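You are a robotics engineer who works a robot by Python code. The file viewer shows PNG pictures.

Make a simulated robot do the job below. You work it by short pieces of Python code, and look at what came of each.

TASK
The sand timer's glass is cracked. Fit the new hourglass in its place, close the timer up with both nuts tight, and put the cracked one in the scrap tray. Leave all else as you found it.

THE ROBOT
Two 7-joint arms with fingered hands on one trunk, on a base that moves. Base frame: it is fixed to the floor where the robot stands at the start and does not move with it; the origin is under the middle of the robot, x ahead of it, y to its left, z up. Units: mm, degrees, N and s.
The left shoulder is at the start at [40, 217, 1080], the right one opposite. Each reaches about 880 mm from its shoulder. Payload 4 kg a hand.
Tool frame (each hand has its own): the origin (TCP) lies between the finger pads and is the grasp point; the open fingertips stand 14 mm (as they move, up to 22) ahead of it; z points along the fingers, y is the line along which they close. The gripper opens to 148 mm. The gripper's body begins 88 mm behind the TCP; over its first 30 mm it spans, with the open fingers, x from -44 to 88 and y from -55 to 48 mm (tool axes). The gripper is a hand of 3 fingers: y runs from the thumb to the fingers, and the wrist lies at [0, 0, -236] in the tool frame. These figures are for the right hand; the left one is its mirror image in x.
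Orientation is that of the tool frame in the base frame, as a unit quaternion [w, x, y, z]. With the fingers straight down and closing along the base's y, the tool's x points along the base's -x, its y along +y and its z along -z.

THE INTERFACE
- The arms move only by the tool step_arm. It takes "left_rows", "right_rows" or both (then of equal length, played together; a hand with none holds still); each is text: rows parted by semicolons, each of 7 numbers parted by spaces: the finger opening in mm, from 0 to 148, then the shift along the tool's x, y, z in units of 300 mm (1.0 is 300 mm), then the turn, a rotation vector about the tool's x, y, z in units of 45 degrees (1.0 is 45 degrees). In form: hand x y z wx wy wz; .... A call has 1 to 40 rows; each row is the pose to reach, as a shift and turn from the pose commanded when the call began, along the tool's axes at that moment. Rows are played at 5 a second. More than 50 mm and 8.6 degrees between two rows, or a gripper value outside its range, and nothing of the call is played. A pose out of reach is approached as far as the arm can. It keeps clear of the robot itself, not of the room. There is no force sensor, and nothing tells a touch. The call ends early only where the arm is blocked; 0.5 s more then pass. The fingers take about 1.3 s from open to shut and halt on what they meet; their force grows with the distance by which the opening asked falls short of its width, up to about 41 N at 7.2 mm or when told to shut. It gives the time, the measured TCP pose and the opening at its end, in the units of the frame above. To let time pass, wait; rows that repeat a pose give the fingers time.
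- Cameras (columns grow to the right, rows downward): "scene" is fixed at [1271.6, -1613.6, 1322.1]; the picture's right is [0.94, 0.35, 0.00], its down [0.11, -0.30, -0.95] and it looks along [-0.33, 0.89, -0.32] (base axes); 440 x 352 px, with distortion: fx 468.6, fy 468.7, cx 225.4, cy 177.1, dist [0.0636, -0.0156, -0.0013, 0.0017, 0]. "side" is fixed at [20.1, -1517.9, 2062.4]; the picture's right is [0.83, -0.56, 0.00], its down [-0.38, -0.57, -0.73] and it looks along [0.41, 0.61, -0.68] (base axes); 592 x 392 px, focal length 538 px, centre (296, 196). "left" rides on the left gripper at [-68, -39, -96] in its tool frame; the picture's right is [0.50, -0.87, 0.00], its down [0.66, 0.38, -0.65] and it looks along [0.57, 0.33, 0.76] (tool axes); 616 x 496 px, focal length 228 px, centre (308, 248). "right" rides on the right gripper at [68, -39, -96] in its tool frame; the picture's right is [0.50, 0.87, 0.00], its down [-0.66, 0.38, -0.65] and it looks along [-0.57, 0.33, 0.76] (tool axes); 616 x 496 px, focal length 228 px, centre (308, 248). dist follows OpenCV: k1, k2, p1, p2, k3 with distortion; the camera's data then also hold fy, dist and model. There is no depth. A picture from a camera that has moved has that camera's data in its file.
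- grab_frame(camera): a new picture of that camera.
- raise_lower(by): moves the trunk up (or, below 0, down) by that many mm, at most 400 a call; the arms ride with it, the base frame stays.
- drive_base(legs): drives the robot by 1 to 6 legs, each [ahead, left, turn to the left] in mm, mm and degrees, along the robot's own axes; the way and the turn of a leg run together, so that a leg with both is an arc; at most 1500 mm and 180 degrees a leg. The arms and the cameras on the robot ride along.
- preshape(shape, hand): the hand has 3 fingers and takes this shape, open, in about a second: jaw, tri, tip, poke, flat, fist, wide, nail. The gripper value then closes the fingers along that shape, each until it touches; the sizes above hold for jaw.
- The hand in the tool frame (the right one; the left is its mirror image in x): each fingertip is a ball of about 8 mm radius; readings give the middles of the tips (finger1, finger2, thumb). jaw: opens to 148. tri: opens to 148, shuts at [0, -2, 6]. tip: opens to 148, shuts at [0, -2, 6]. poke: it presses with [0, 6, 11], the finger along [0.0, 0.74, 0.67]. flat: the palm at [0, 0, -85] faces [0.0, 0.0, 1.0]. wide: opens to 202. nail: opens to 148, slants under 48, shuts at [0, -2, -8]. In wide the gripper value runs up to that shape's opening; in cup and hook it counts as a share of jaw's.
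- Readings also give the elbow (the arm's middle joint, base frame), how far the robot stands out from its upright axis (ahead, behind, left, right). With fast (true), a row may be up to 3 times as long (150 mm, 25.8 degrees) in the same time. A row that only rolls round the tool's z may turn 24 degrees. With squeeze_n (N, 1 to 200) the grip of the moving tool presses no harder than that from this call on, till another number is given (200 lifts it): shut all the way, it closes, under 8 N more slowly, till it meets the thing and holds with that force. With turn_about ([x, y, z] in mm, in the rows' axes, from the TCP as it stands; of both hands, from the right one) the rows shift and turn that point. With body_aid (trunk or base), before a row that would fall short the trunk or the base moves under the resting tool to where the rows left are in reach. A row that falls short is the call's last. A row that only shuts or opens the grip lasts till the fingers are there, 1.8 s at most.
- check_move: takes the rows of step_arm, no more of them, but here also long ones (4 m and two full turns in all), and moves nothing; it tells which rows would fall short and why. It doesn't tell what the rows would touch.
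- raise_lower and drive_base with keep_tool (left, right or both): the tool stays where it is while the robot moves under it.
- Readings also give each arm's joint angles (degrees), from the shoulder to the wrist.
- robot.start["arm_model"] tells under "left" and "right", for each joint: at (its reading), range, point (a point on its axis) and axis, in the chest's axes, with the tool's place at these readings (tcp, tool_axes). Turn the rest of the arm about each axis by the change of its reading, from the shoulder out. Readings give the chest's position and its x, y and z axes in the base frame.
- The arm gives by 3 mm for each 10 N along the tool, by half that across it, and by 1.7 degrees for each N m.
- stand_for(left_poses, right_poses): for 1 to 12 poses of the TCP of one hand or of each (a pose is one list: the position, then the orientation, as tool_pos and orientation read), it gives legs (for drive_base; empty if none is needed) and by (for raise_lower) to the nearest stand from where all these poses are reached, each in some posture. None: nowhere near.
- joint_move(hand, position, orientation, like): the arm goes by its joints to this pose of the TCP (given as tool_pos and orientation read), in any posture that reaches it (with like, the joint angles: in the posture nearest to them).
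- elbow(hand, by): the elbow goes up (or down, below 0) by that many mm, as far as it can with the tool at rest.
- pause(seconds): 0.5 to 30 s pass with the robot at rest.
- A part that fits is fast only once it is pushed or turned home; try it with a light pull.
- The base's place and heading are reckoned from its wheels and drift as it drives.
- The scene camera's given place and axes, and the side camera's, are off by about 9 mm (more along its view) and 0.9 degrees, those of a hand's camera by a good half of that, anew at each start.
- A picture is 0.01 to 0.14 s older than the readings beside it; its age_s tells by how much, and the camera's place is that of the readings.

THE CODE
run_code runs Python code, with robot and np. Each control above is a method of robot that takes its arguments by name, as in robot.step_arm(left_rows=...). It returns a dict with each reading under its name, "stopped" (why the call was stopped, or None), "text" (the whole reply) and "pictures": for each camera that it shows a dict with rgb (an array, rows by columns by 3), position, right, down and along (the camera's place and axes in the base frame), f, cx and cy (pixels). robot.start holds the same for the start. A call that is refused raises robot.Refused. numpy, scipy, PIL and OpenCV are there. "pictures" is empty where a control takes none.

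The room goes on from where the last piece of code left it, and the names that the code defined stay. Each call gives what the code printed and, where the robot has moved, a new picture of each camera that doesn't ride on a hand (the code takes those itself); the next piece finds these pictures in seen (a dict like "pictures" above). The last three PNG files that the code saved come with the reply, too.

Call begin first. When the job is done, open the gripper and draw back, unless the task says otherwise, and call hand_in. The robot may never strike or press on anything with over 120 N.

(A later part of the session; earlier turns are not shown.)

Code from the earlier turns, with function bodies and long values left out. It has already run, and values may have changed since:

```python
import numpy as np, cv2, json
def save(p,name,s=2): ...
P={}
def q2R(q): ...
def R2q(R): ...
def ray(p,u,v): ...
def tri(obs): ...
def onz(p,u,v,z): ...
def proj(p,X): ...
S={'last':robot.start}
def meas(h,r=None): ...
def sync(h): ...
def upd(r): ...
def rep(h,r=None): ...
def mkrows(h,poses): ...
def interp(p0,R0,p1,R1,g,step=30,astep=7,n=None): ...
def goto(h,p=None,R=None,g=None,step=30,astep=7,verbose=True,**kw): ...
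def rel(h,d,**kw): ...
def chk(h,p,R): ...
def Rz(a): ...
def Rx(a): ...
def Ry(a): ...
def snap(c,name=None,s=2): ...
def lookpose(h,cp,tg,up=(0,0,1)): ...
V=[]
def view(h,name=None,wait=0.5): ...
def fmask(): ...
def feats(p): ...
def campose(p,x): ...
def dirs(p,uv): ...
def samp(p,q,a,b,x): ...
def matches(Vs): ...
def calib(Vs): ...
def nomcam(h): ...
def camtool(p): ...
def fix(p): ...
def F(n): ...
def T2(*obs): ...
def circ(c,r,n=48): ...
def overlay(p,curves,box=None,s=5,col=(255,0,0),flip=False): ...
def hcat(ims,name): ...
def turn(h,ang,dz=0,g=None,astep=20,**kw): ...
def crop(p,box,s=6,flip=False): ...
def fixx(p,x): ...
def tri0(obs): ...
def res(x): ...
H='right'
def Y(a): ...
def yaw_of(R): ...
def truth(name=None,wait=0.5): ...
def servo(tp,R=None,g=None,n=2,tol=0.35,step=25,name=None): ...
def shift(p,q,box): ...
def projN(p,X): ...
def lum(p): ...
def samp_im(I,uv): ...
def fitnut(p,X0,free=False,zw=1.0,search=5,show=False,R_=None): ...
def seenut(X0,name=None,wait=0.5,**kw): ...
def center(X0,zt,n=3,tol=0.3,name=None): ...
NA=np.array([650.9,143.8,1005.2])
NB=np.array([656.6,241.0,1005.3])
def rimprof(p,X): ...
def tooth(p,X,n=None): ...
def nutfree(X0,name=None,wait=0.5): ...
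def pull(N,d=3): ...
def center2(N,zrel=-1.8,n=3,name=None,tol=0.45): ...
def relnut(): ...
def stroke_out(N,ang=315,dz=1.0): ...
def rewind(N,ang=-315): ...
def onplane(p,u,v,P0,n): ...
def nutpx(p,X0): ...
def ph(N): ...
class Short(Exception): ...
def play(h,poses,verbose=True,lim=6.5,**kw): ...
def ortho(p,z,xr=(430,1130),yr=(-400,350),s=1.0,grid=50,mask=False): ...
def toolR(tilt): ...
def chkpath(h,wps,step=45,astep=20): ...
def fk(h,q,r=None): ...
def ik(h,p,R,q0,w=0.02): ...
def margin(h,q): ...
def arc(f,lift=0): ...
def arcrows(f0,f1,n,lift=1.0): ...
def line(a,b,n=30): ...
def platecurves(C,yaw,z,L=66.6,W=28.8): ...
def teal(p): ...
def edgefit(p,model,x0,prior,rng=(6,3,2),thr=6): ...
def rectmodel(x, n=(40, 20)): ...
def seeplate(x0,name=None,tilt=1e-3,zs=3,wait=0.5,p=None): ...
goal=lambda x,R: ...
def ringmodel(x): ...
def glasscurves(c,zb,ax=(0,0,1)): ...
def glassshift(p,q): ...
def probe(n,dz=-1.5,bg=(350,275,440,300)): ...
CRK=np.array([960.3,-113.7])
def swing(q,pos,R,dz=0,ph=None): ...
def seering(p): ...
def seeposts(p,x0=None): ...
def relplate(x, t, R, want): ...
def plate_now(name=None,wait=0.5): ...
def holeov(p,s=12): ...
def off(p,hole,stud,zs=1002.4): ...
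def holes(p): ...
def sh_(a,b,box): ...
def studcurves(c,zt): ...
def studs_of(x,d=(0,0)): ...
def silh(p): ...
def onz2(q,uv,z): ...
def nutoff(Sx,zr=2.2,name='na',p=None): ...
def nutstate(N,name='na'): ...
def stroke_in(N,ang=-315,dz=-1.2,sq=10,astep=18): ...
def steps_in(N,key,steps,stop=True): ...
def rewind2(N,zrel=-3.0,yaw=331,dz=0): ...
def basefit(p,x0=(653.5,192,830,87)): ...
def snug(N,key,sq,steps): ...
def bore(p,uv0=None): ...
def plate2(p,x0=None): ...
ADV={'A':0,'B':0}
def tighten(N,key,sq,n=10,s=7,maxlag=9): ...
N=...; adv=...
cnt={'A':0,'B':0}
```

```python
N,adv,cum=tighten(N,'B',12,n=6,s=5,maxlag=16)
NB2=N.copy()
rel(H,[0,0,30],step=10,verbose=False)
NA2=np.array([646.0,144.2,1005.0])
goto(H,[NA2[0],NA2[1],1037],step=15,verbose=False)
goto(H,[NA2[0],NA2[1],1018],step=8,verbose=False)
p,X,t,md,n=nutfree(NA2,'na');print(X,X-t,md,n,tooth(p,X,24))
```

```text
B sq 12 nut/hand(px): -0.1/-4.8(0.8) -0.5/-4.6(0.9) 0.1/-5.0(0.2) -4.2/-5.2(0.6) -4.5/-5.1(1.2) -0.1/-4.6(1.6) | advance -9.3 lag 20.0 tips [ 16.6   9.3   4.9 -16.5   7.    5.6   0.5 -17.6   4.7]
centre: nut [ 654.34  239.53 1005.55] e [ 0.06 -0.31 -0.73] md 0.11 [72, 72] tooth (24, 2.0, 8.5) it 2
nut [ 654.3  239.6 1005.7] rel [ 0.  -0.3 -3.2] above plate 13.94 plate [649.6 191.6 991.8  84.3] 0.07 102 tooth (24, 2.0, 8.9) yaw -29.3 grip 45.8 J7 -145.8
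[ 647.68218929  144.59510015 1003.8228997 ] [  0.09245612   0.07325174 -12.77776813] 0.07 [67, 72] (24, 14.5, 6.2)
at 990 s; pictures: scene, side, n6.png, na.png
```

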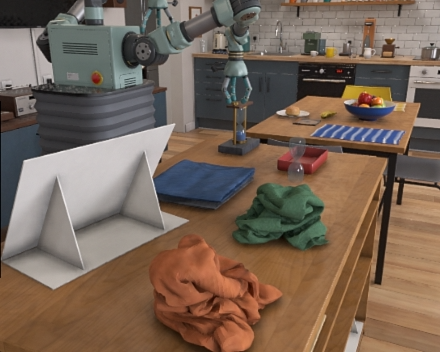

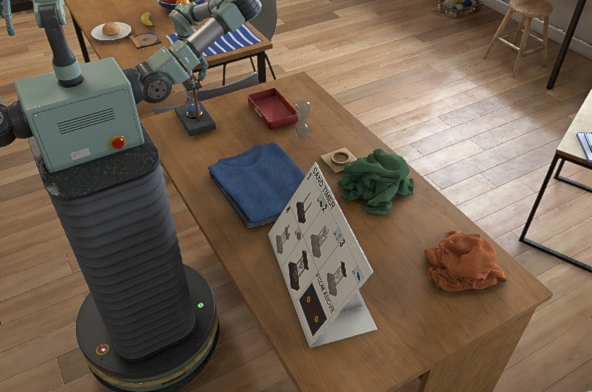

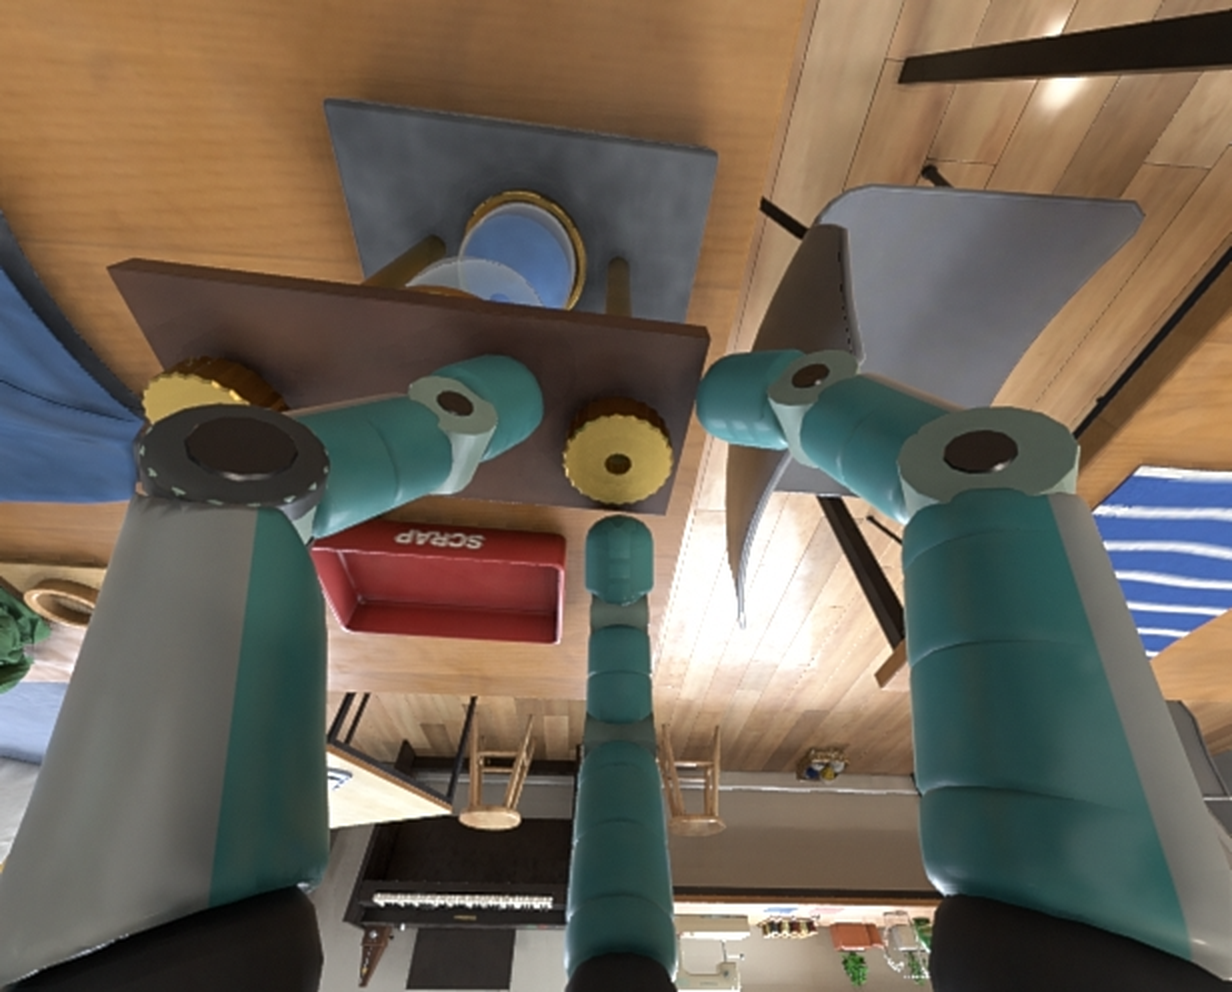

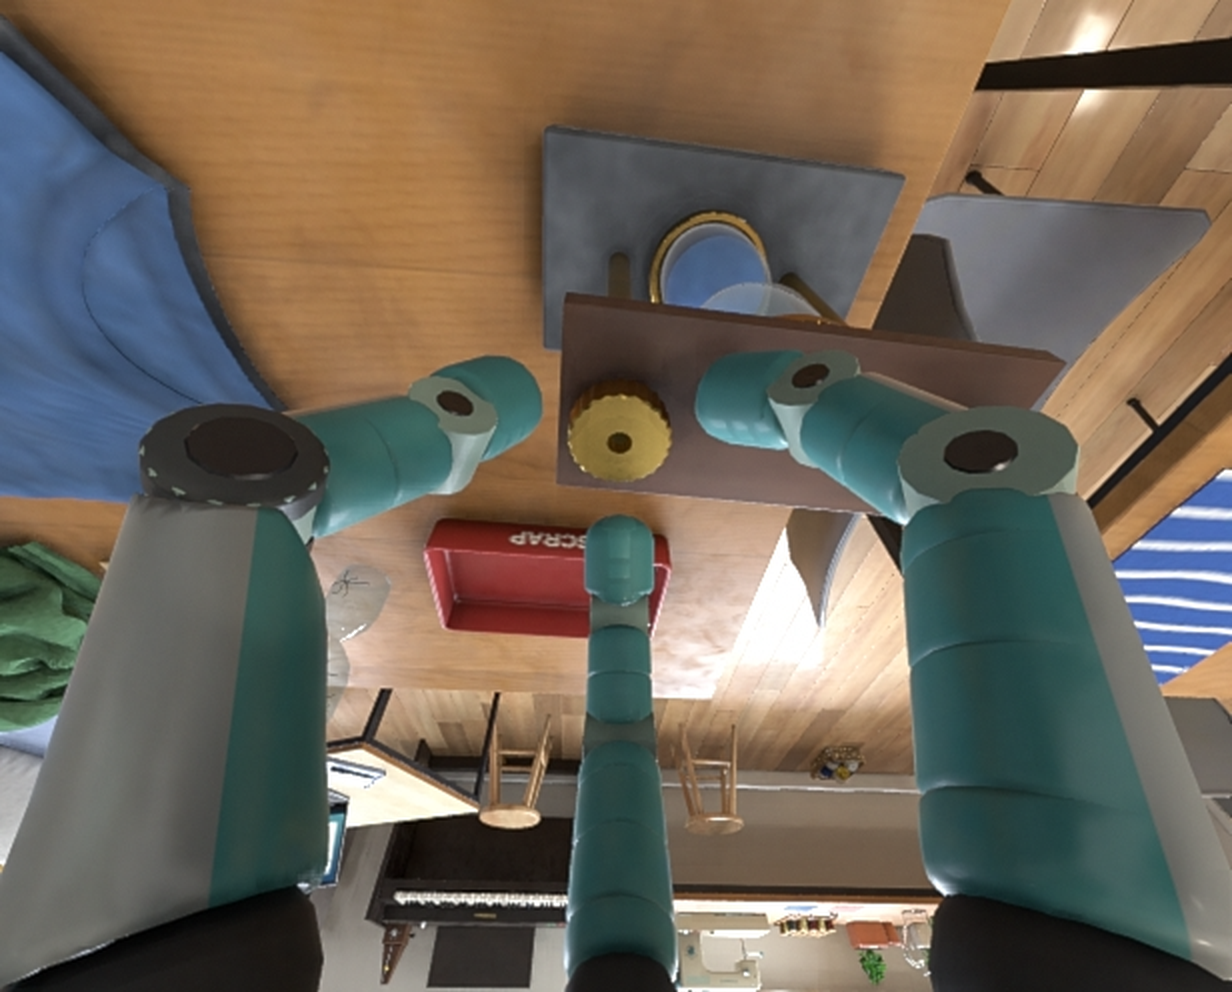

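```python
rel(H,X-t+[0,0,2.6],step=4,verbose=False)
N=center2(X,zrel=-2.4,n=4,tol=0.55,name='n6')
N,adv,cum=tighten(N,'A',12,n=8,s=5,maxlag=16)
```

```text
centre: nut [ 646.26  144.21 1004.47] e [ 0.15 -0.35  0.05] md 0.1 [72, 72] tooth (24, 14.7, 8.3) it 0
A sq 12 nut/hand(px): 0.0/-4.6(0.8) -0.2/-4.9(1.3) 0.0/-4.9(0.9) -0.8/-4.9(1.2) | advance -1.0 lag 18.3 tips [ 16.9   6.8   5.6 -13.5  11.1   4.4   0.1 -20.4   5.1]
centre: nut [ 645.89  143.67 1006.42] e [ 0.05 -0.36  0.55] md 0.11 [72, 72] tooth (24, 14.3, 8.1) it 1
nut [ 645.8  143.7 1006.4] rel [ 0.  -0.4 -2. ] above plate 13.94 plate [649.7 193.1 992.5  84.3] 0.12 116 tooth (24, 14.1, 7.8) yaw -29.1 grip 45.8 J7 -139.3
at 1003 s; pictures: scene, side, n6.png, na.png
```

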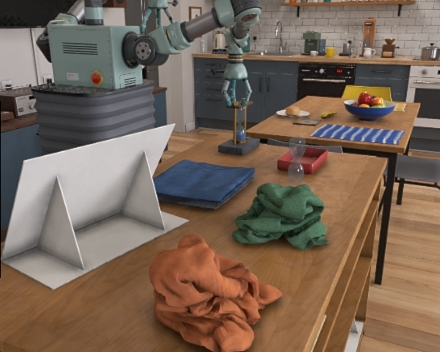

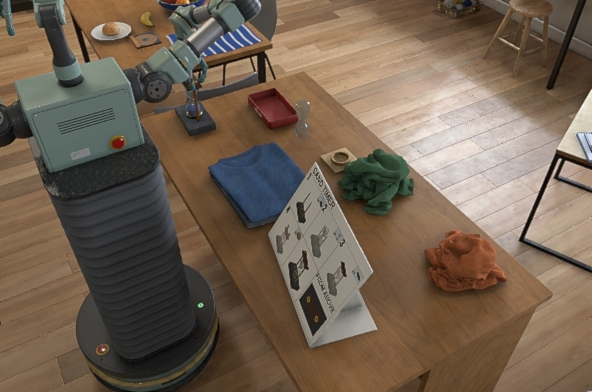

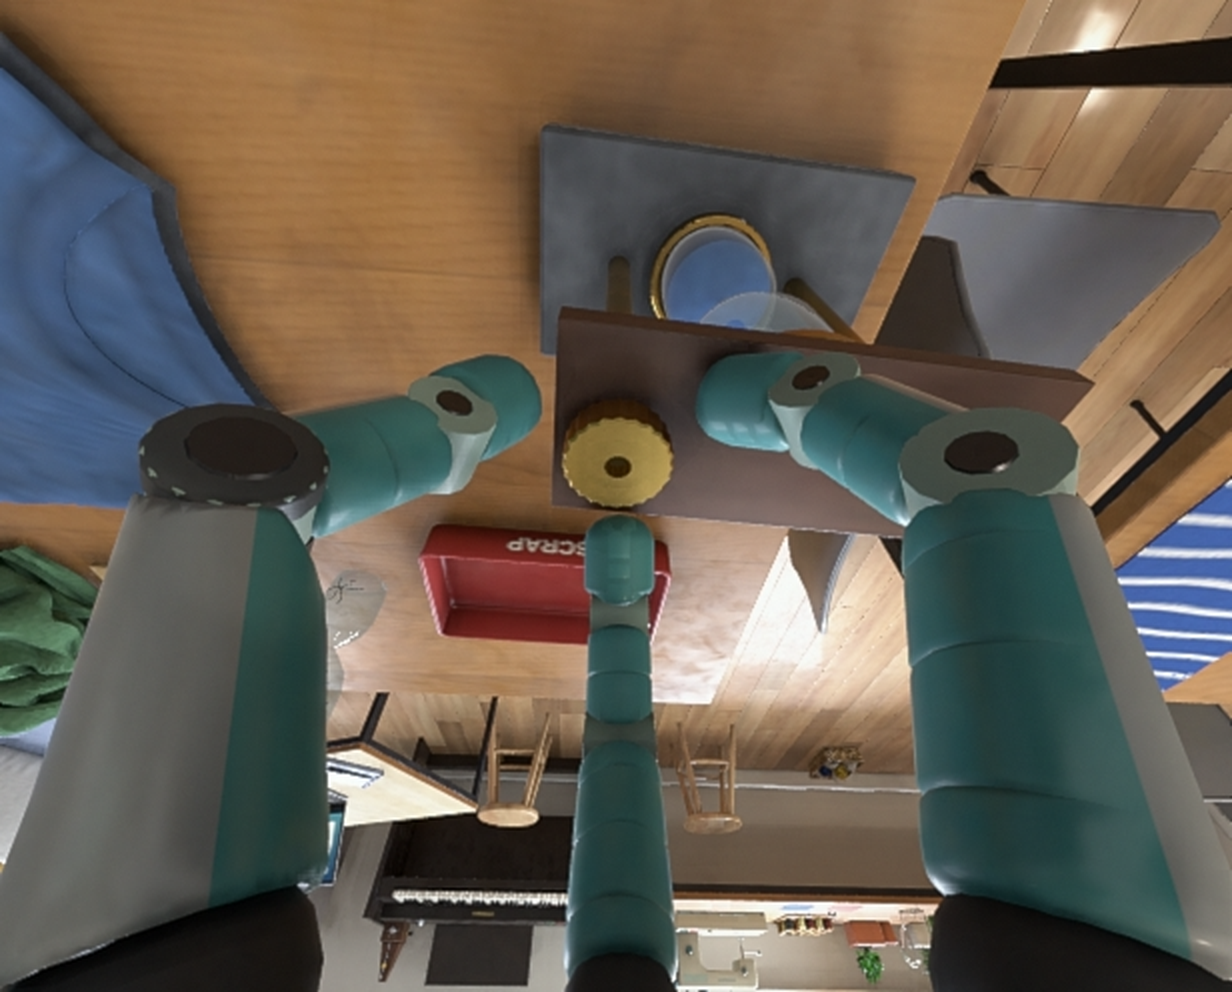

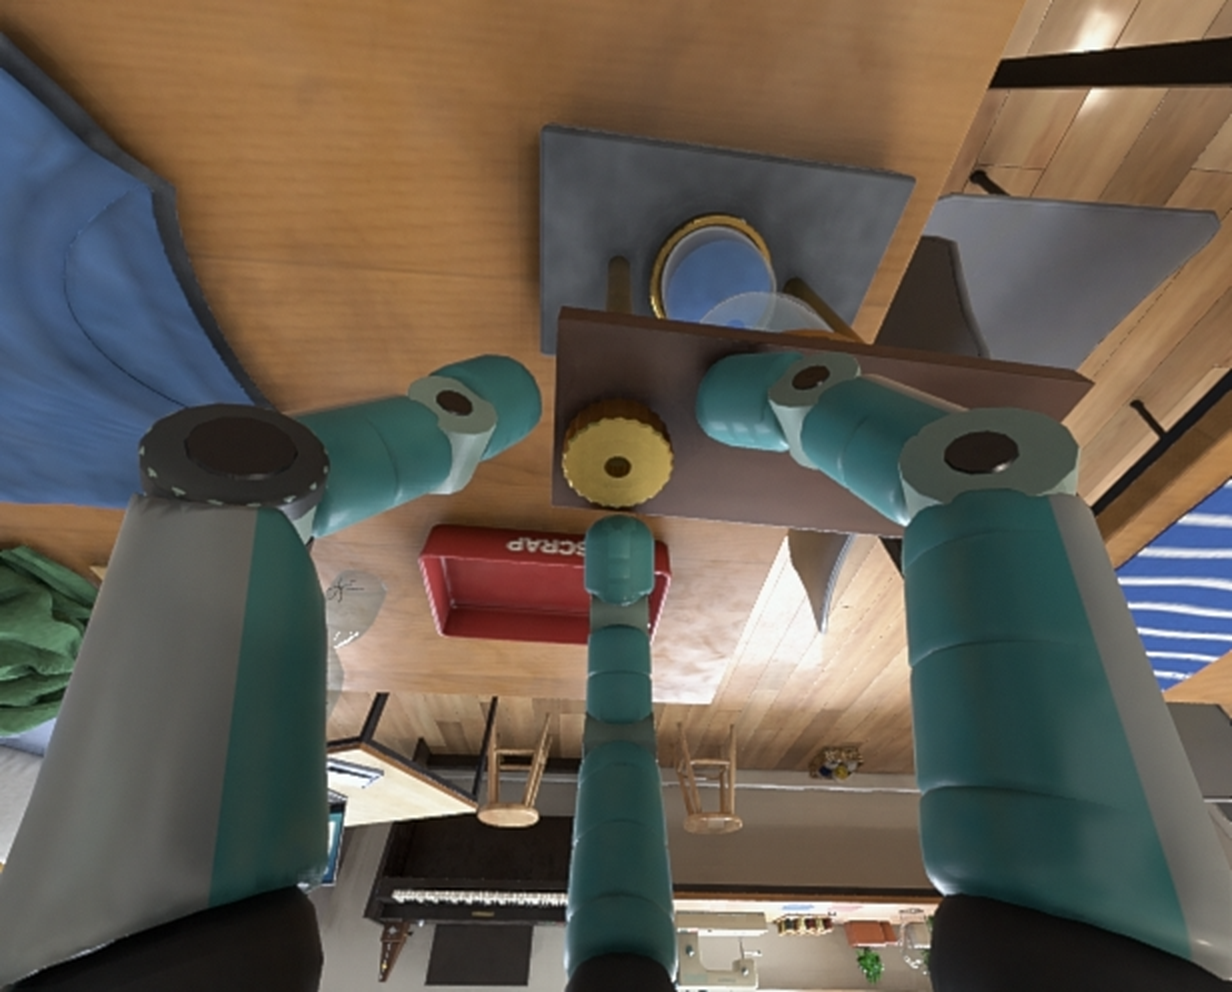

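```python
rel(H,[0,0,45],step=10,verbose=False)
turn(H,-244,astep=20,verbose=False)
goto(H,[780,170,1070],Y(87),70,step=25)
t6,R6=camtool(P['t6']);print(t6,R6.round(2), 'wrist',t6-236*R6[:,2])
pp,RR=lookpose('right',[900,178,985],[650,192,980]);print(pp,RR.round(2),'wrist',pp-236*RR[:,2])
chkpath(H,[(pp+[0,0,80],RR),(pp,RR)],astep=8)
save(P['t6'],'o.png')
```

```text
right t 1009.7 pos [ 781.5  170.9 1071.3] q [-0.001, -0.687, 0.727, -0.004] grip 70.7  err [1.5 0.9 1.3] rot 0.5 J [4.5, 113.3, -12.1, 100.6, -97.1, 95.0, 67.1] stopped: None
[776.81011809 182.4619176  976.44439024] [[ 0.55 -0.38 -0.74]
 [-0.54 -0.84  0.04]
 [-0.64  0.38 -0.67]] wrist [ 951.88298962  173.69824827 1134.4592242 ]
[775.44395217 184.2886483  979.17214864] [[ 0.55 -0.38 -0.74]
 [-0.53 -0.84  0.04]
 [-0.64  0.38 -0.67]] wrist [ 950.92856077  174.74904452 1136.68452309]
12 every row is in reach
right fingertips at the last pose, as now bent (base frame): [[785.0, 148.0, 961.0], [744.0, 188.0, 1008.0], [789.0, 222.0, 960.0]]
at 1010 s; pictures: scene, side, o.png
```

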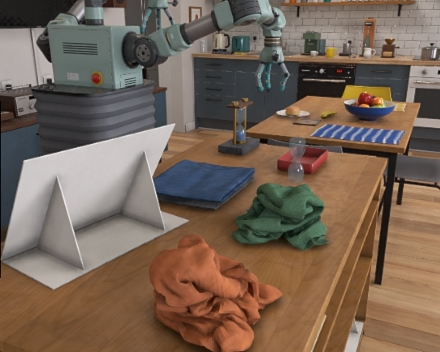

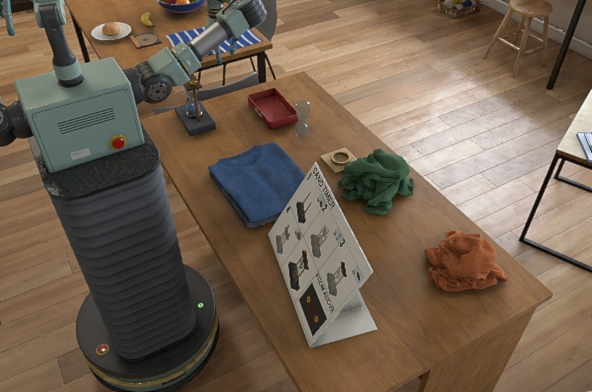

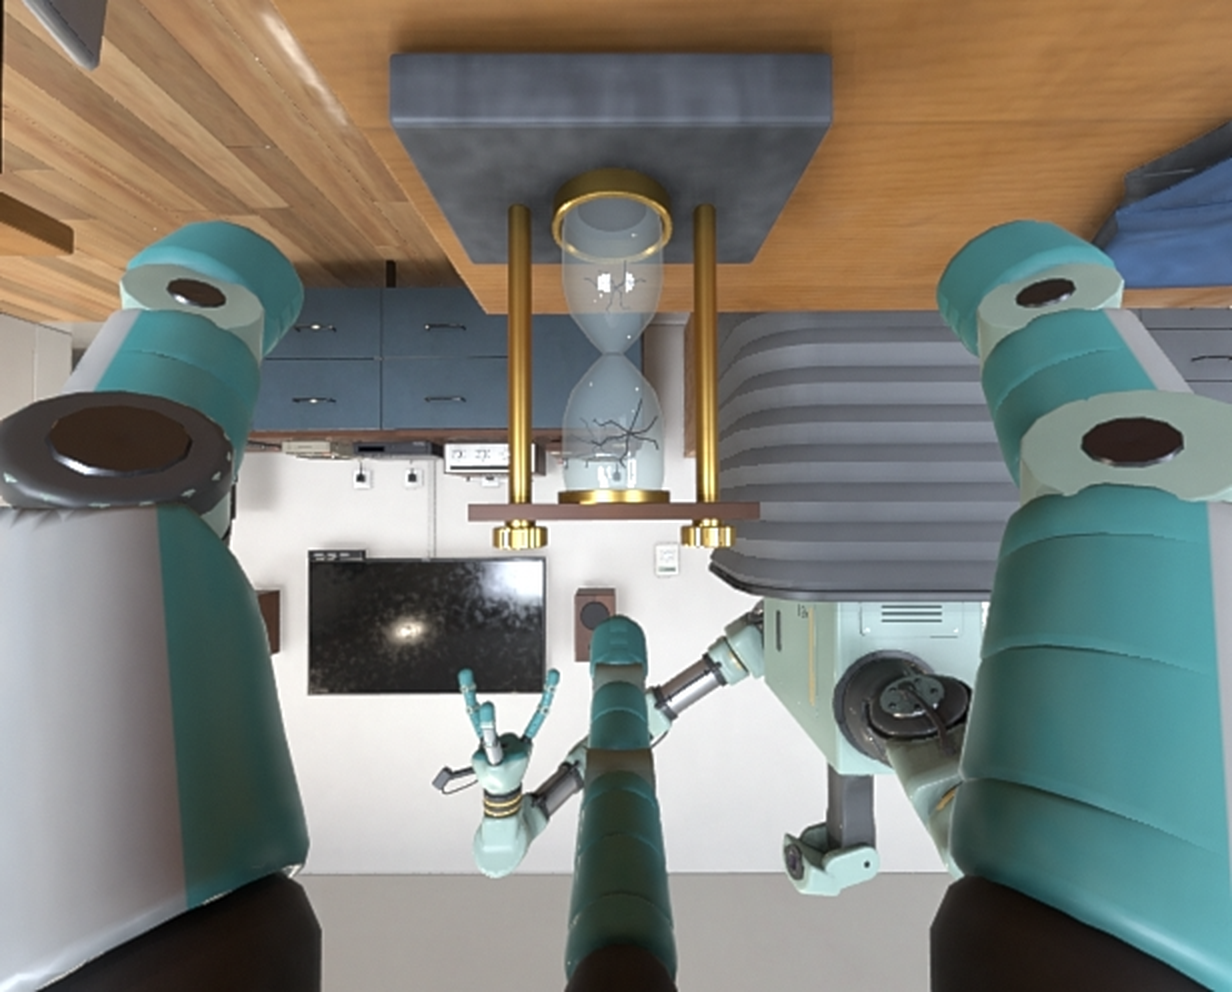

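```python
goto(H,pp+[0,0,80],RR,125,step=20,astep=6,verbose=False)
goto(H,pp,RR,125,step=20)
p=view(H,'fin')
hcat([crop(P['t6'],(220,70,395,290),5,flip=True),crop(p,(220,70,395,290),5,flip=True)],'o.png')
```

```text
right t 1015.1 pos [777.1 186.  980.9] q [0.095, 0.876, -0.264, -0.393] grip 124.4  err [1.7 1.7 1.7] rot 0.5 J [-56.2, 106.0, 16.4, 54.1, -55.9, 115.2, -48.9] stopped: None
at 1016 s; pictures: scene, side, fin.png, o.png
```

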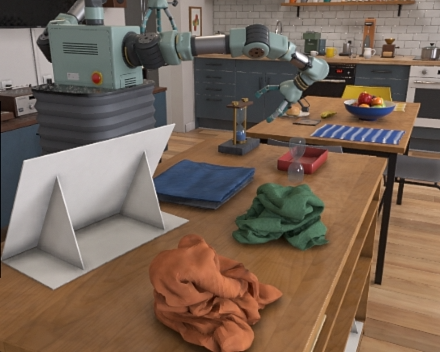

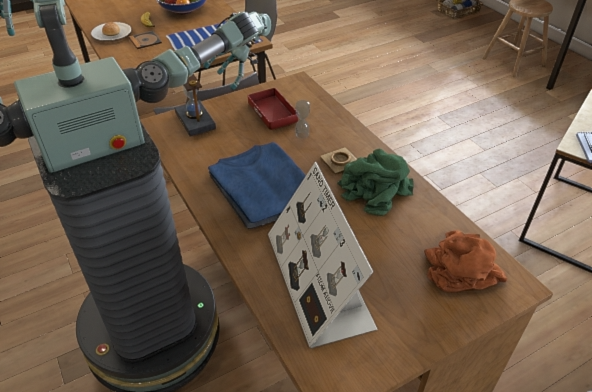

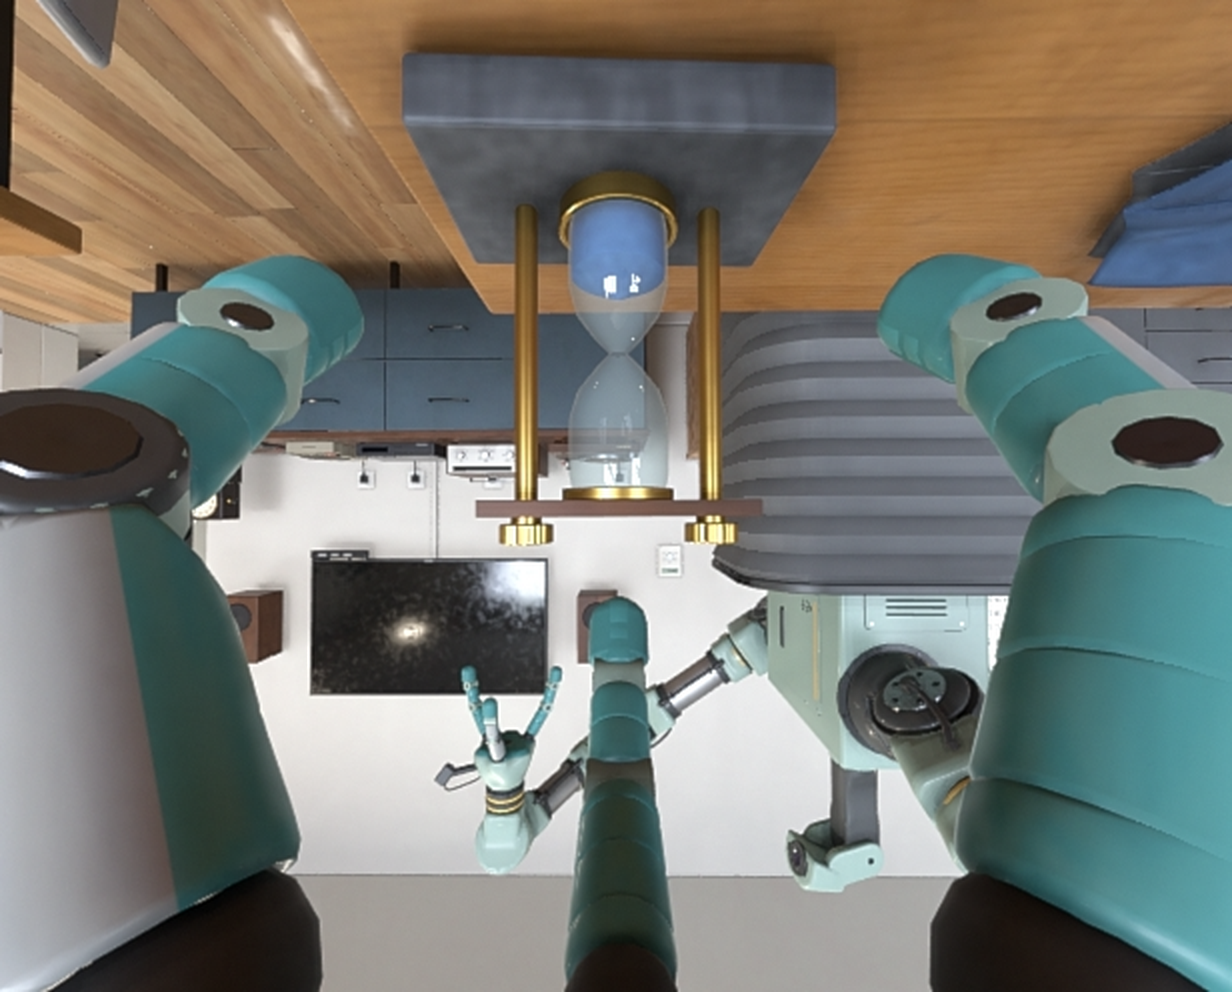

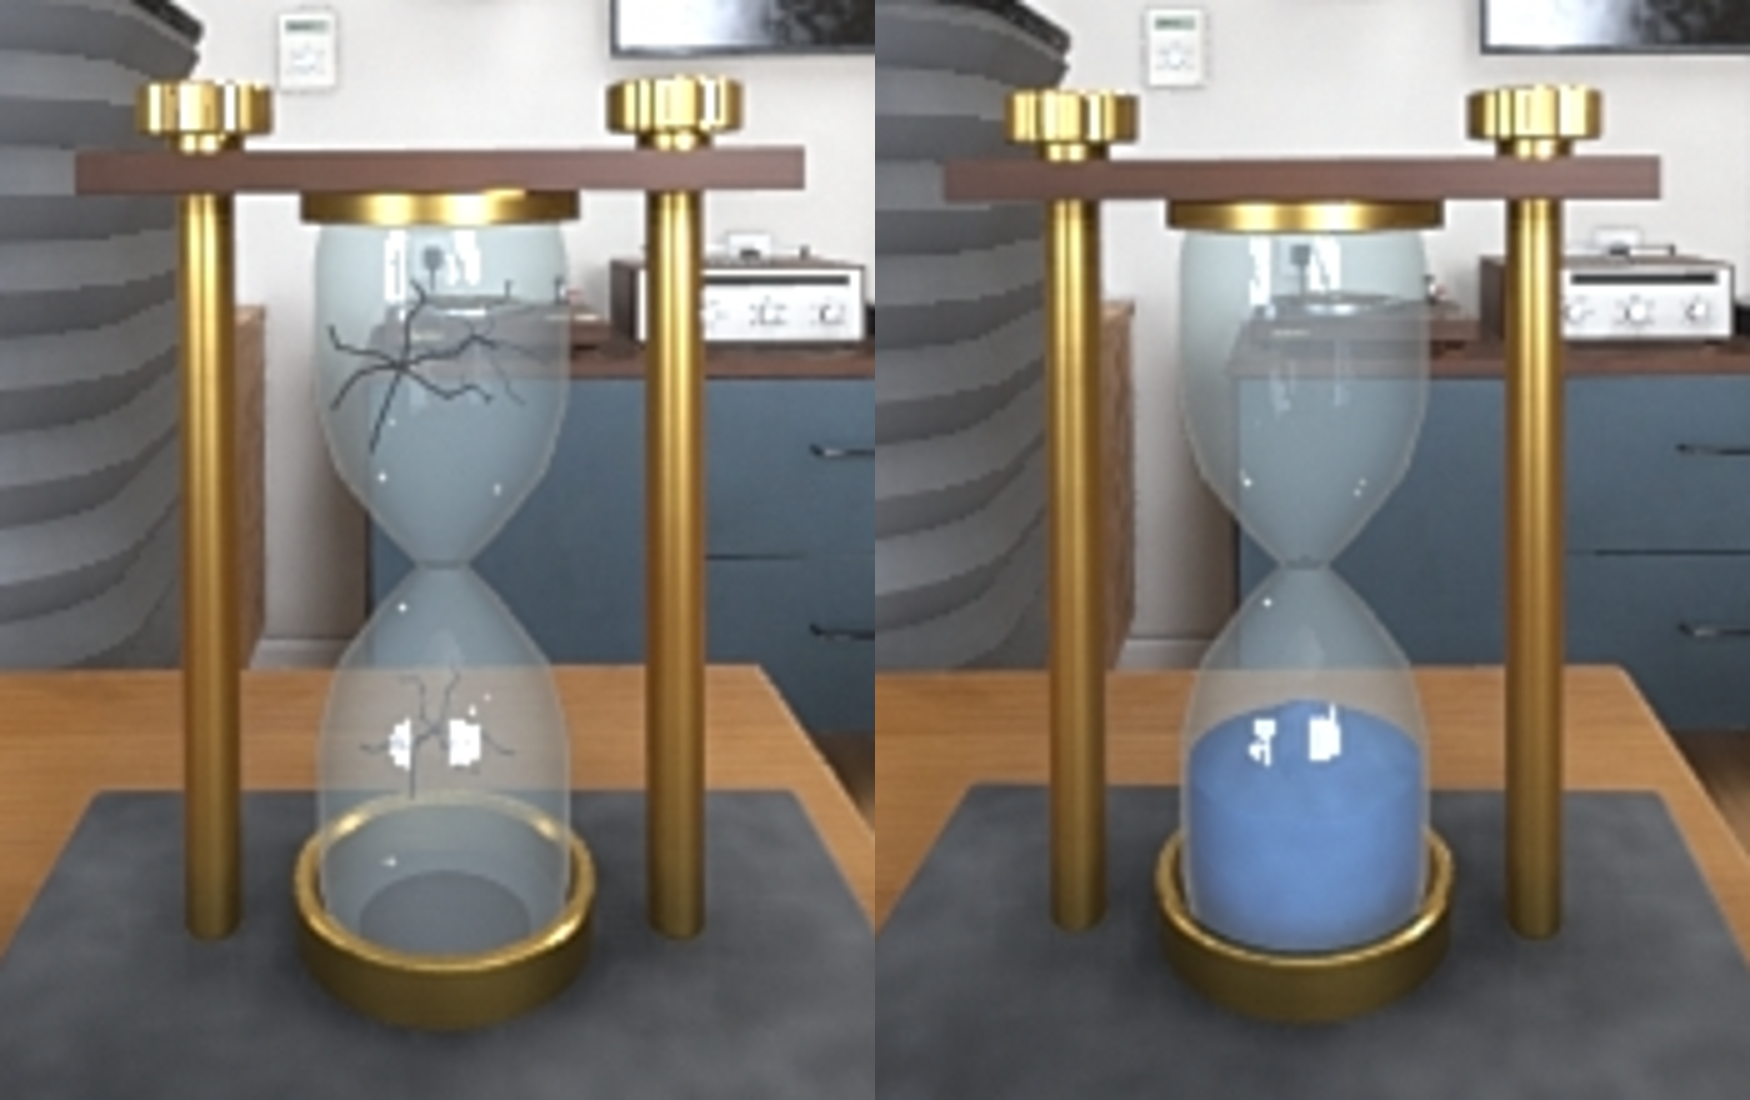

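```python
goto(H,pp+[0,0,80],RR,90,step=20,verbose=False)
goto(H,[800,150,1060],Y(87),80,step=20,astep=6)
print(S['last']['right_elbow'],S['last']['chest position'])
chkpath(H,[([944,80,1030],Y(87)),([960.3,-113.7,1010],Y(87)),([960.3,-113.7,933],Y(87)),([960.3,-113.7,1000],Y(87)),([944,80,1000],Y(87)),([944,80,937],Y(87))])
```

```text
right t 1020.9 pos [ 801.2  151.6 1063.1] q [0.001, -0.689, 0.725, -0.002] grip 79.6  err [1.2 1.6 3.1] rot 0.3 J [13.2, 111.3, -20.7, 100.3, -100.1, 96.2, 63.5] stopped: None
[766.0, -129.0, 1337.3] [207.6, -137.3, 1210.0]
20 every row is in reach
right fingertips at the last pose, as now bent (base frame): [[920.0, 42.0, 933.0], [924.0, 124.0, 933.0], [994.0, 79.0, 933.0]]
at 1021 s; pictures: scene, side
```

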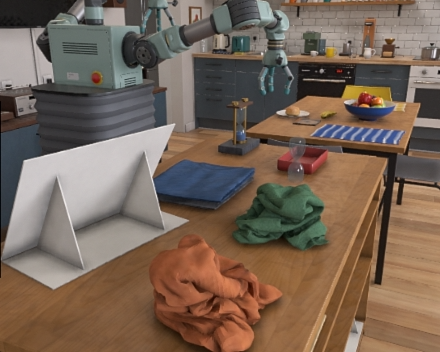

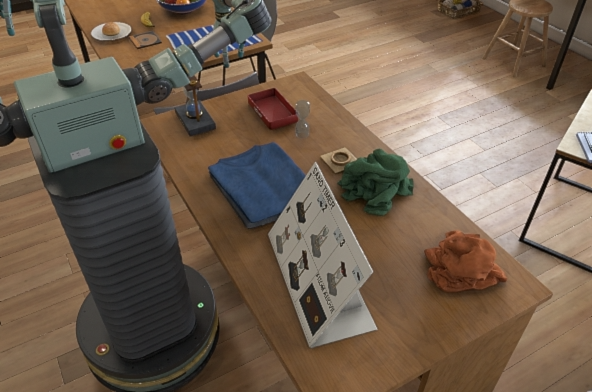

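```python
goto(H,[944,80,1020],Y(87),80,step=25)
pT=view(H,'tray')
goto(H,[960.3,-113.7,1010],Y(87),80,step=25,verbose=False)
goto(H,[960.3,-113.7,985],Y(87),80,step=10)
p,t,R=truth('g1');print(t)
overlay(fix(p),glasscurves(CRK,796.3),(240,90,380,270),6).save('o.png')
```

```text
right t 1023.1 pos [ 945.4   80.7 1021.9] q [0.001, -0.689, 0.725, -0.002] grip 79.6  err [1.4 0.7 1.9] rot 0.3 J [19.2, 109.1, -41.0, 73.4, -93.4, 90.9, 34.1] stopped: None
right t 1026.9 pos [ 963.1 -112.5  987.1] q [0.0, -0.69, 0.724, -0.002] grip 79.6  err [2.8 1.2 2.1] rot 0.3 J [46.0, 123.4, -85.0, 79.8, -79.9, 74.9, 19.4] stopped: None
[ 960.62285229 -112.44587886  986.97296788]
at 1027 s; pictures: scene, side, tray.png, g1.png, o.png
```

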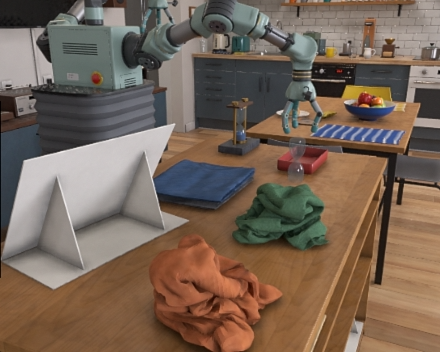

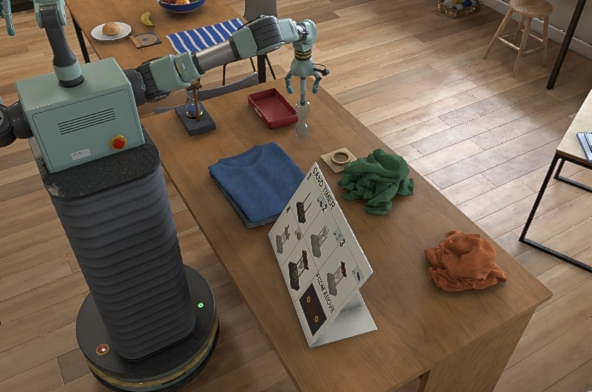

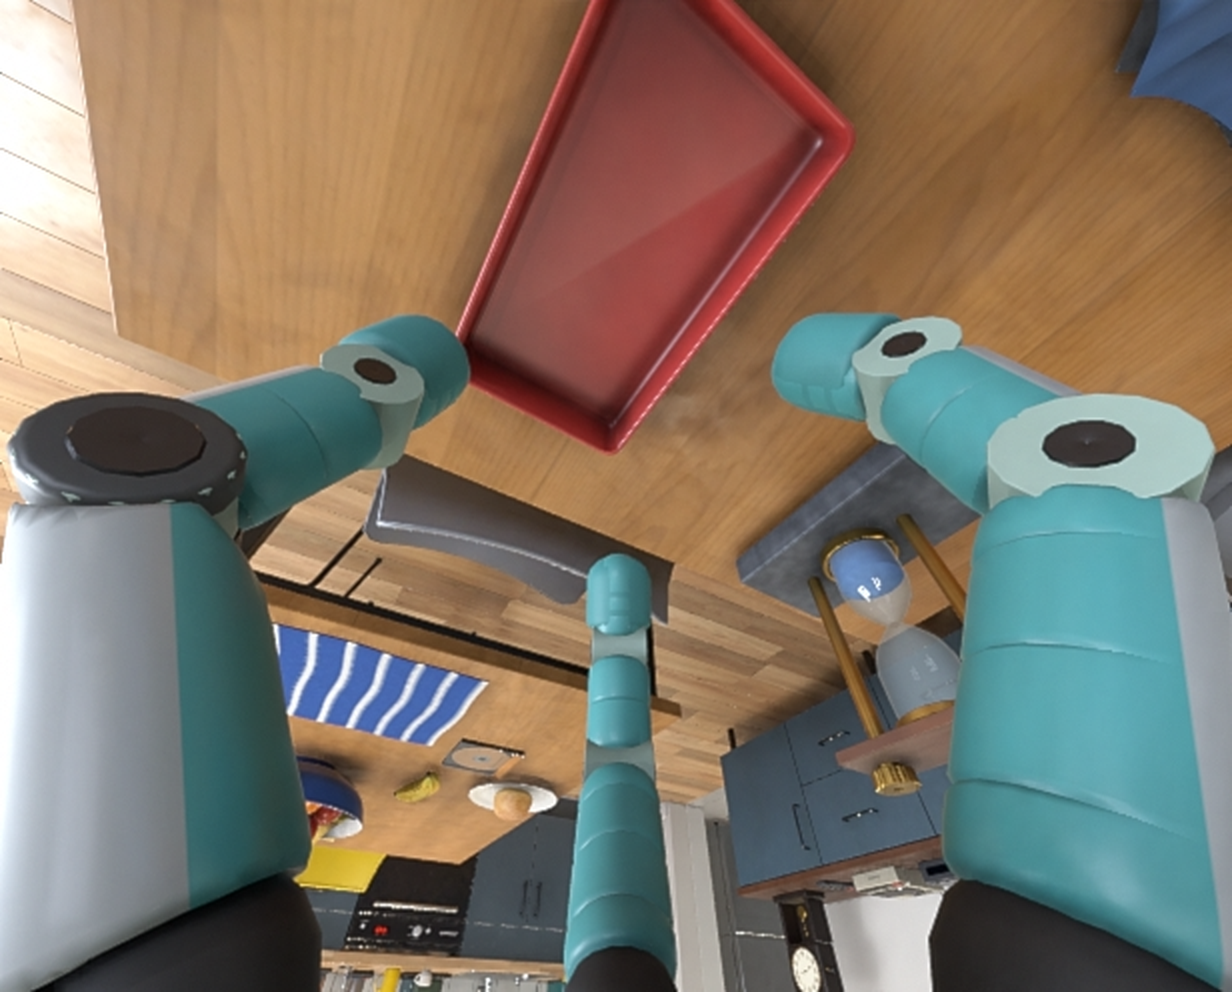

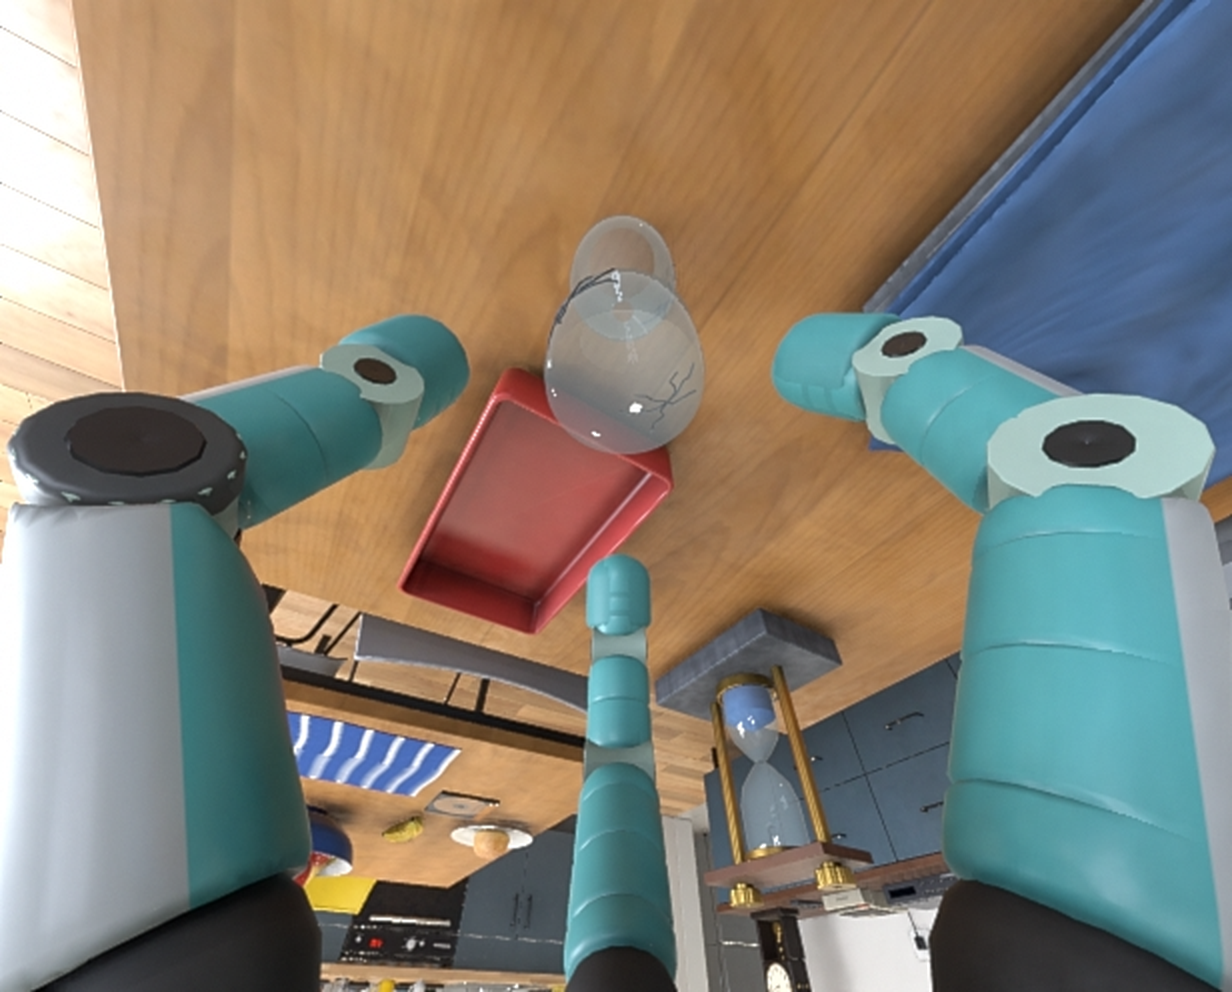

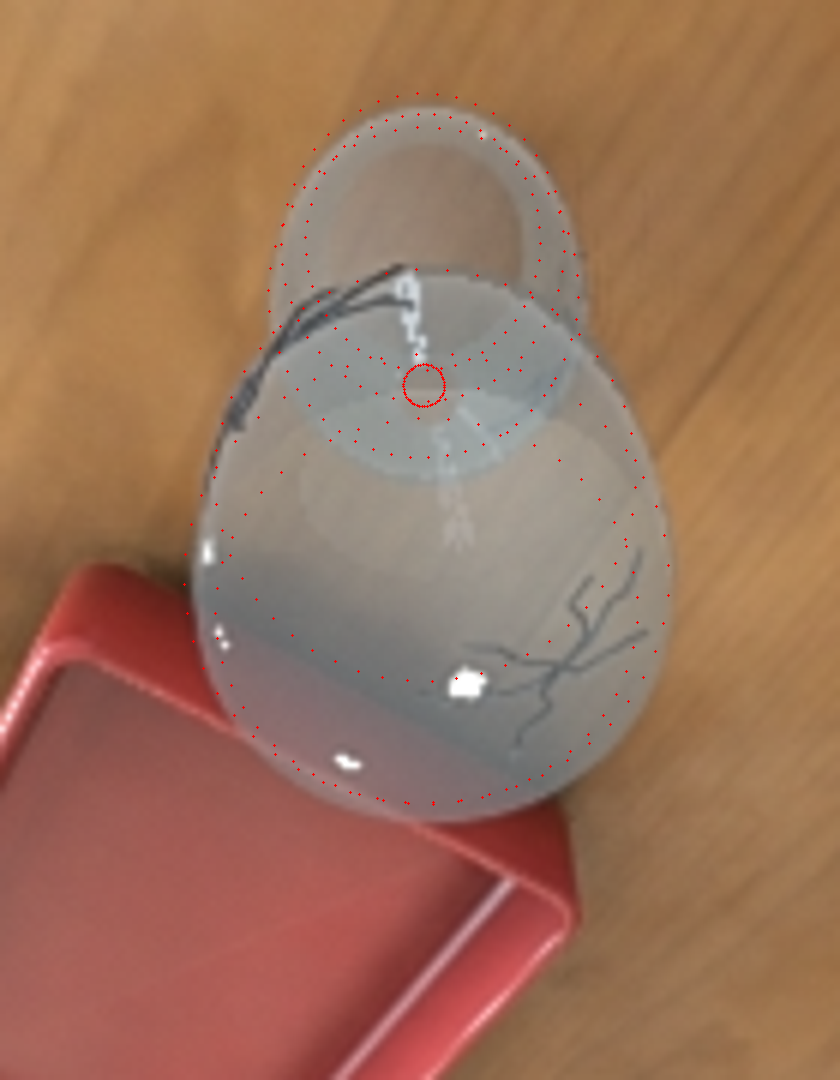

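```python
goto(H,[958.5,-114.0,934],Y(87),80,step=8)
p,t,R=truth('g1');print(t,p['tips'].ravel())
i1=overlay(fix(p),glasscurves(t,t[2]-137),(230,90,390,310),4)
# the picture from when I let go of it here
best=None
for q in V[:-1]:
    if q.get('hand')=='right':
        tt,_=camtool(q)
        if np.linalg.norm(tt-[960.3,-113.7,933])<5: best=q
i2=overlay(fix(best),glasscurves(camtool(best)[0],camtool(best)[0][2]-137),(230,90,390,310),4);print(camtool(best)[0],best['tips'].ravel())
hcat([i1,i2],'o.png')
```

```text
right t 1029.3 pos [ 959.9 -113.8  937.1] q [0.002, -0.69, 0.724, -0.003] grip 79.6  err [1.4 0.2 3.1] rot 0.5 J [49.4, 119.9, -92.6, 80.0, -78.9, 67.5, 22.8] stopped: None
[ 958.66164577 -113.7420479   936.25369913] [ 41.8  23.8   6.  -42.   24.2   6.5   0.  -48.6   6.2]
[ 959.96202712 -114.30405591  932.17624716] [ 41.4  23.4   6.2 -41.4  24.1   5.9  -0.5 -48.2   5.9]
at 1030 s; pictures: scene, side, g1.png, o.png
```

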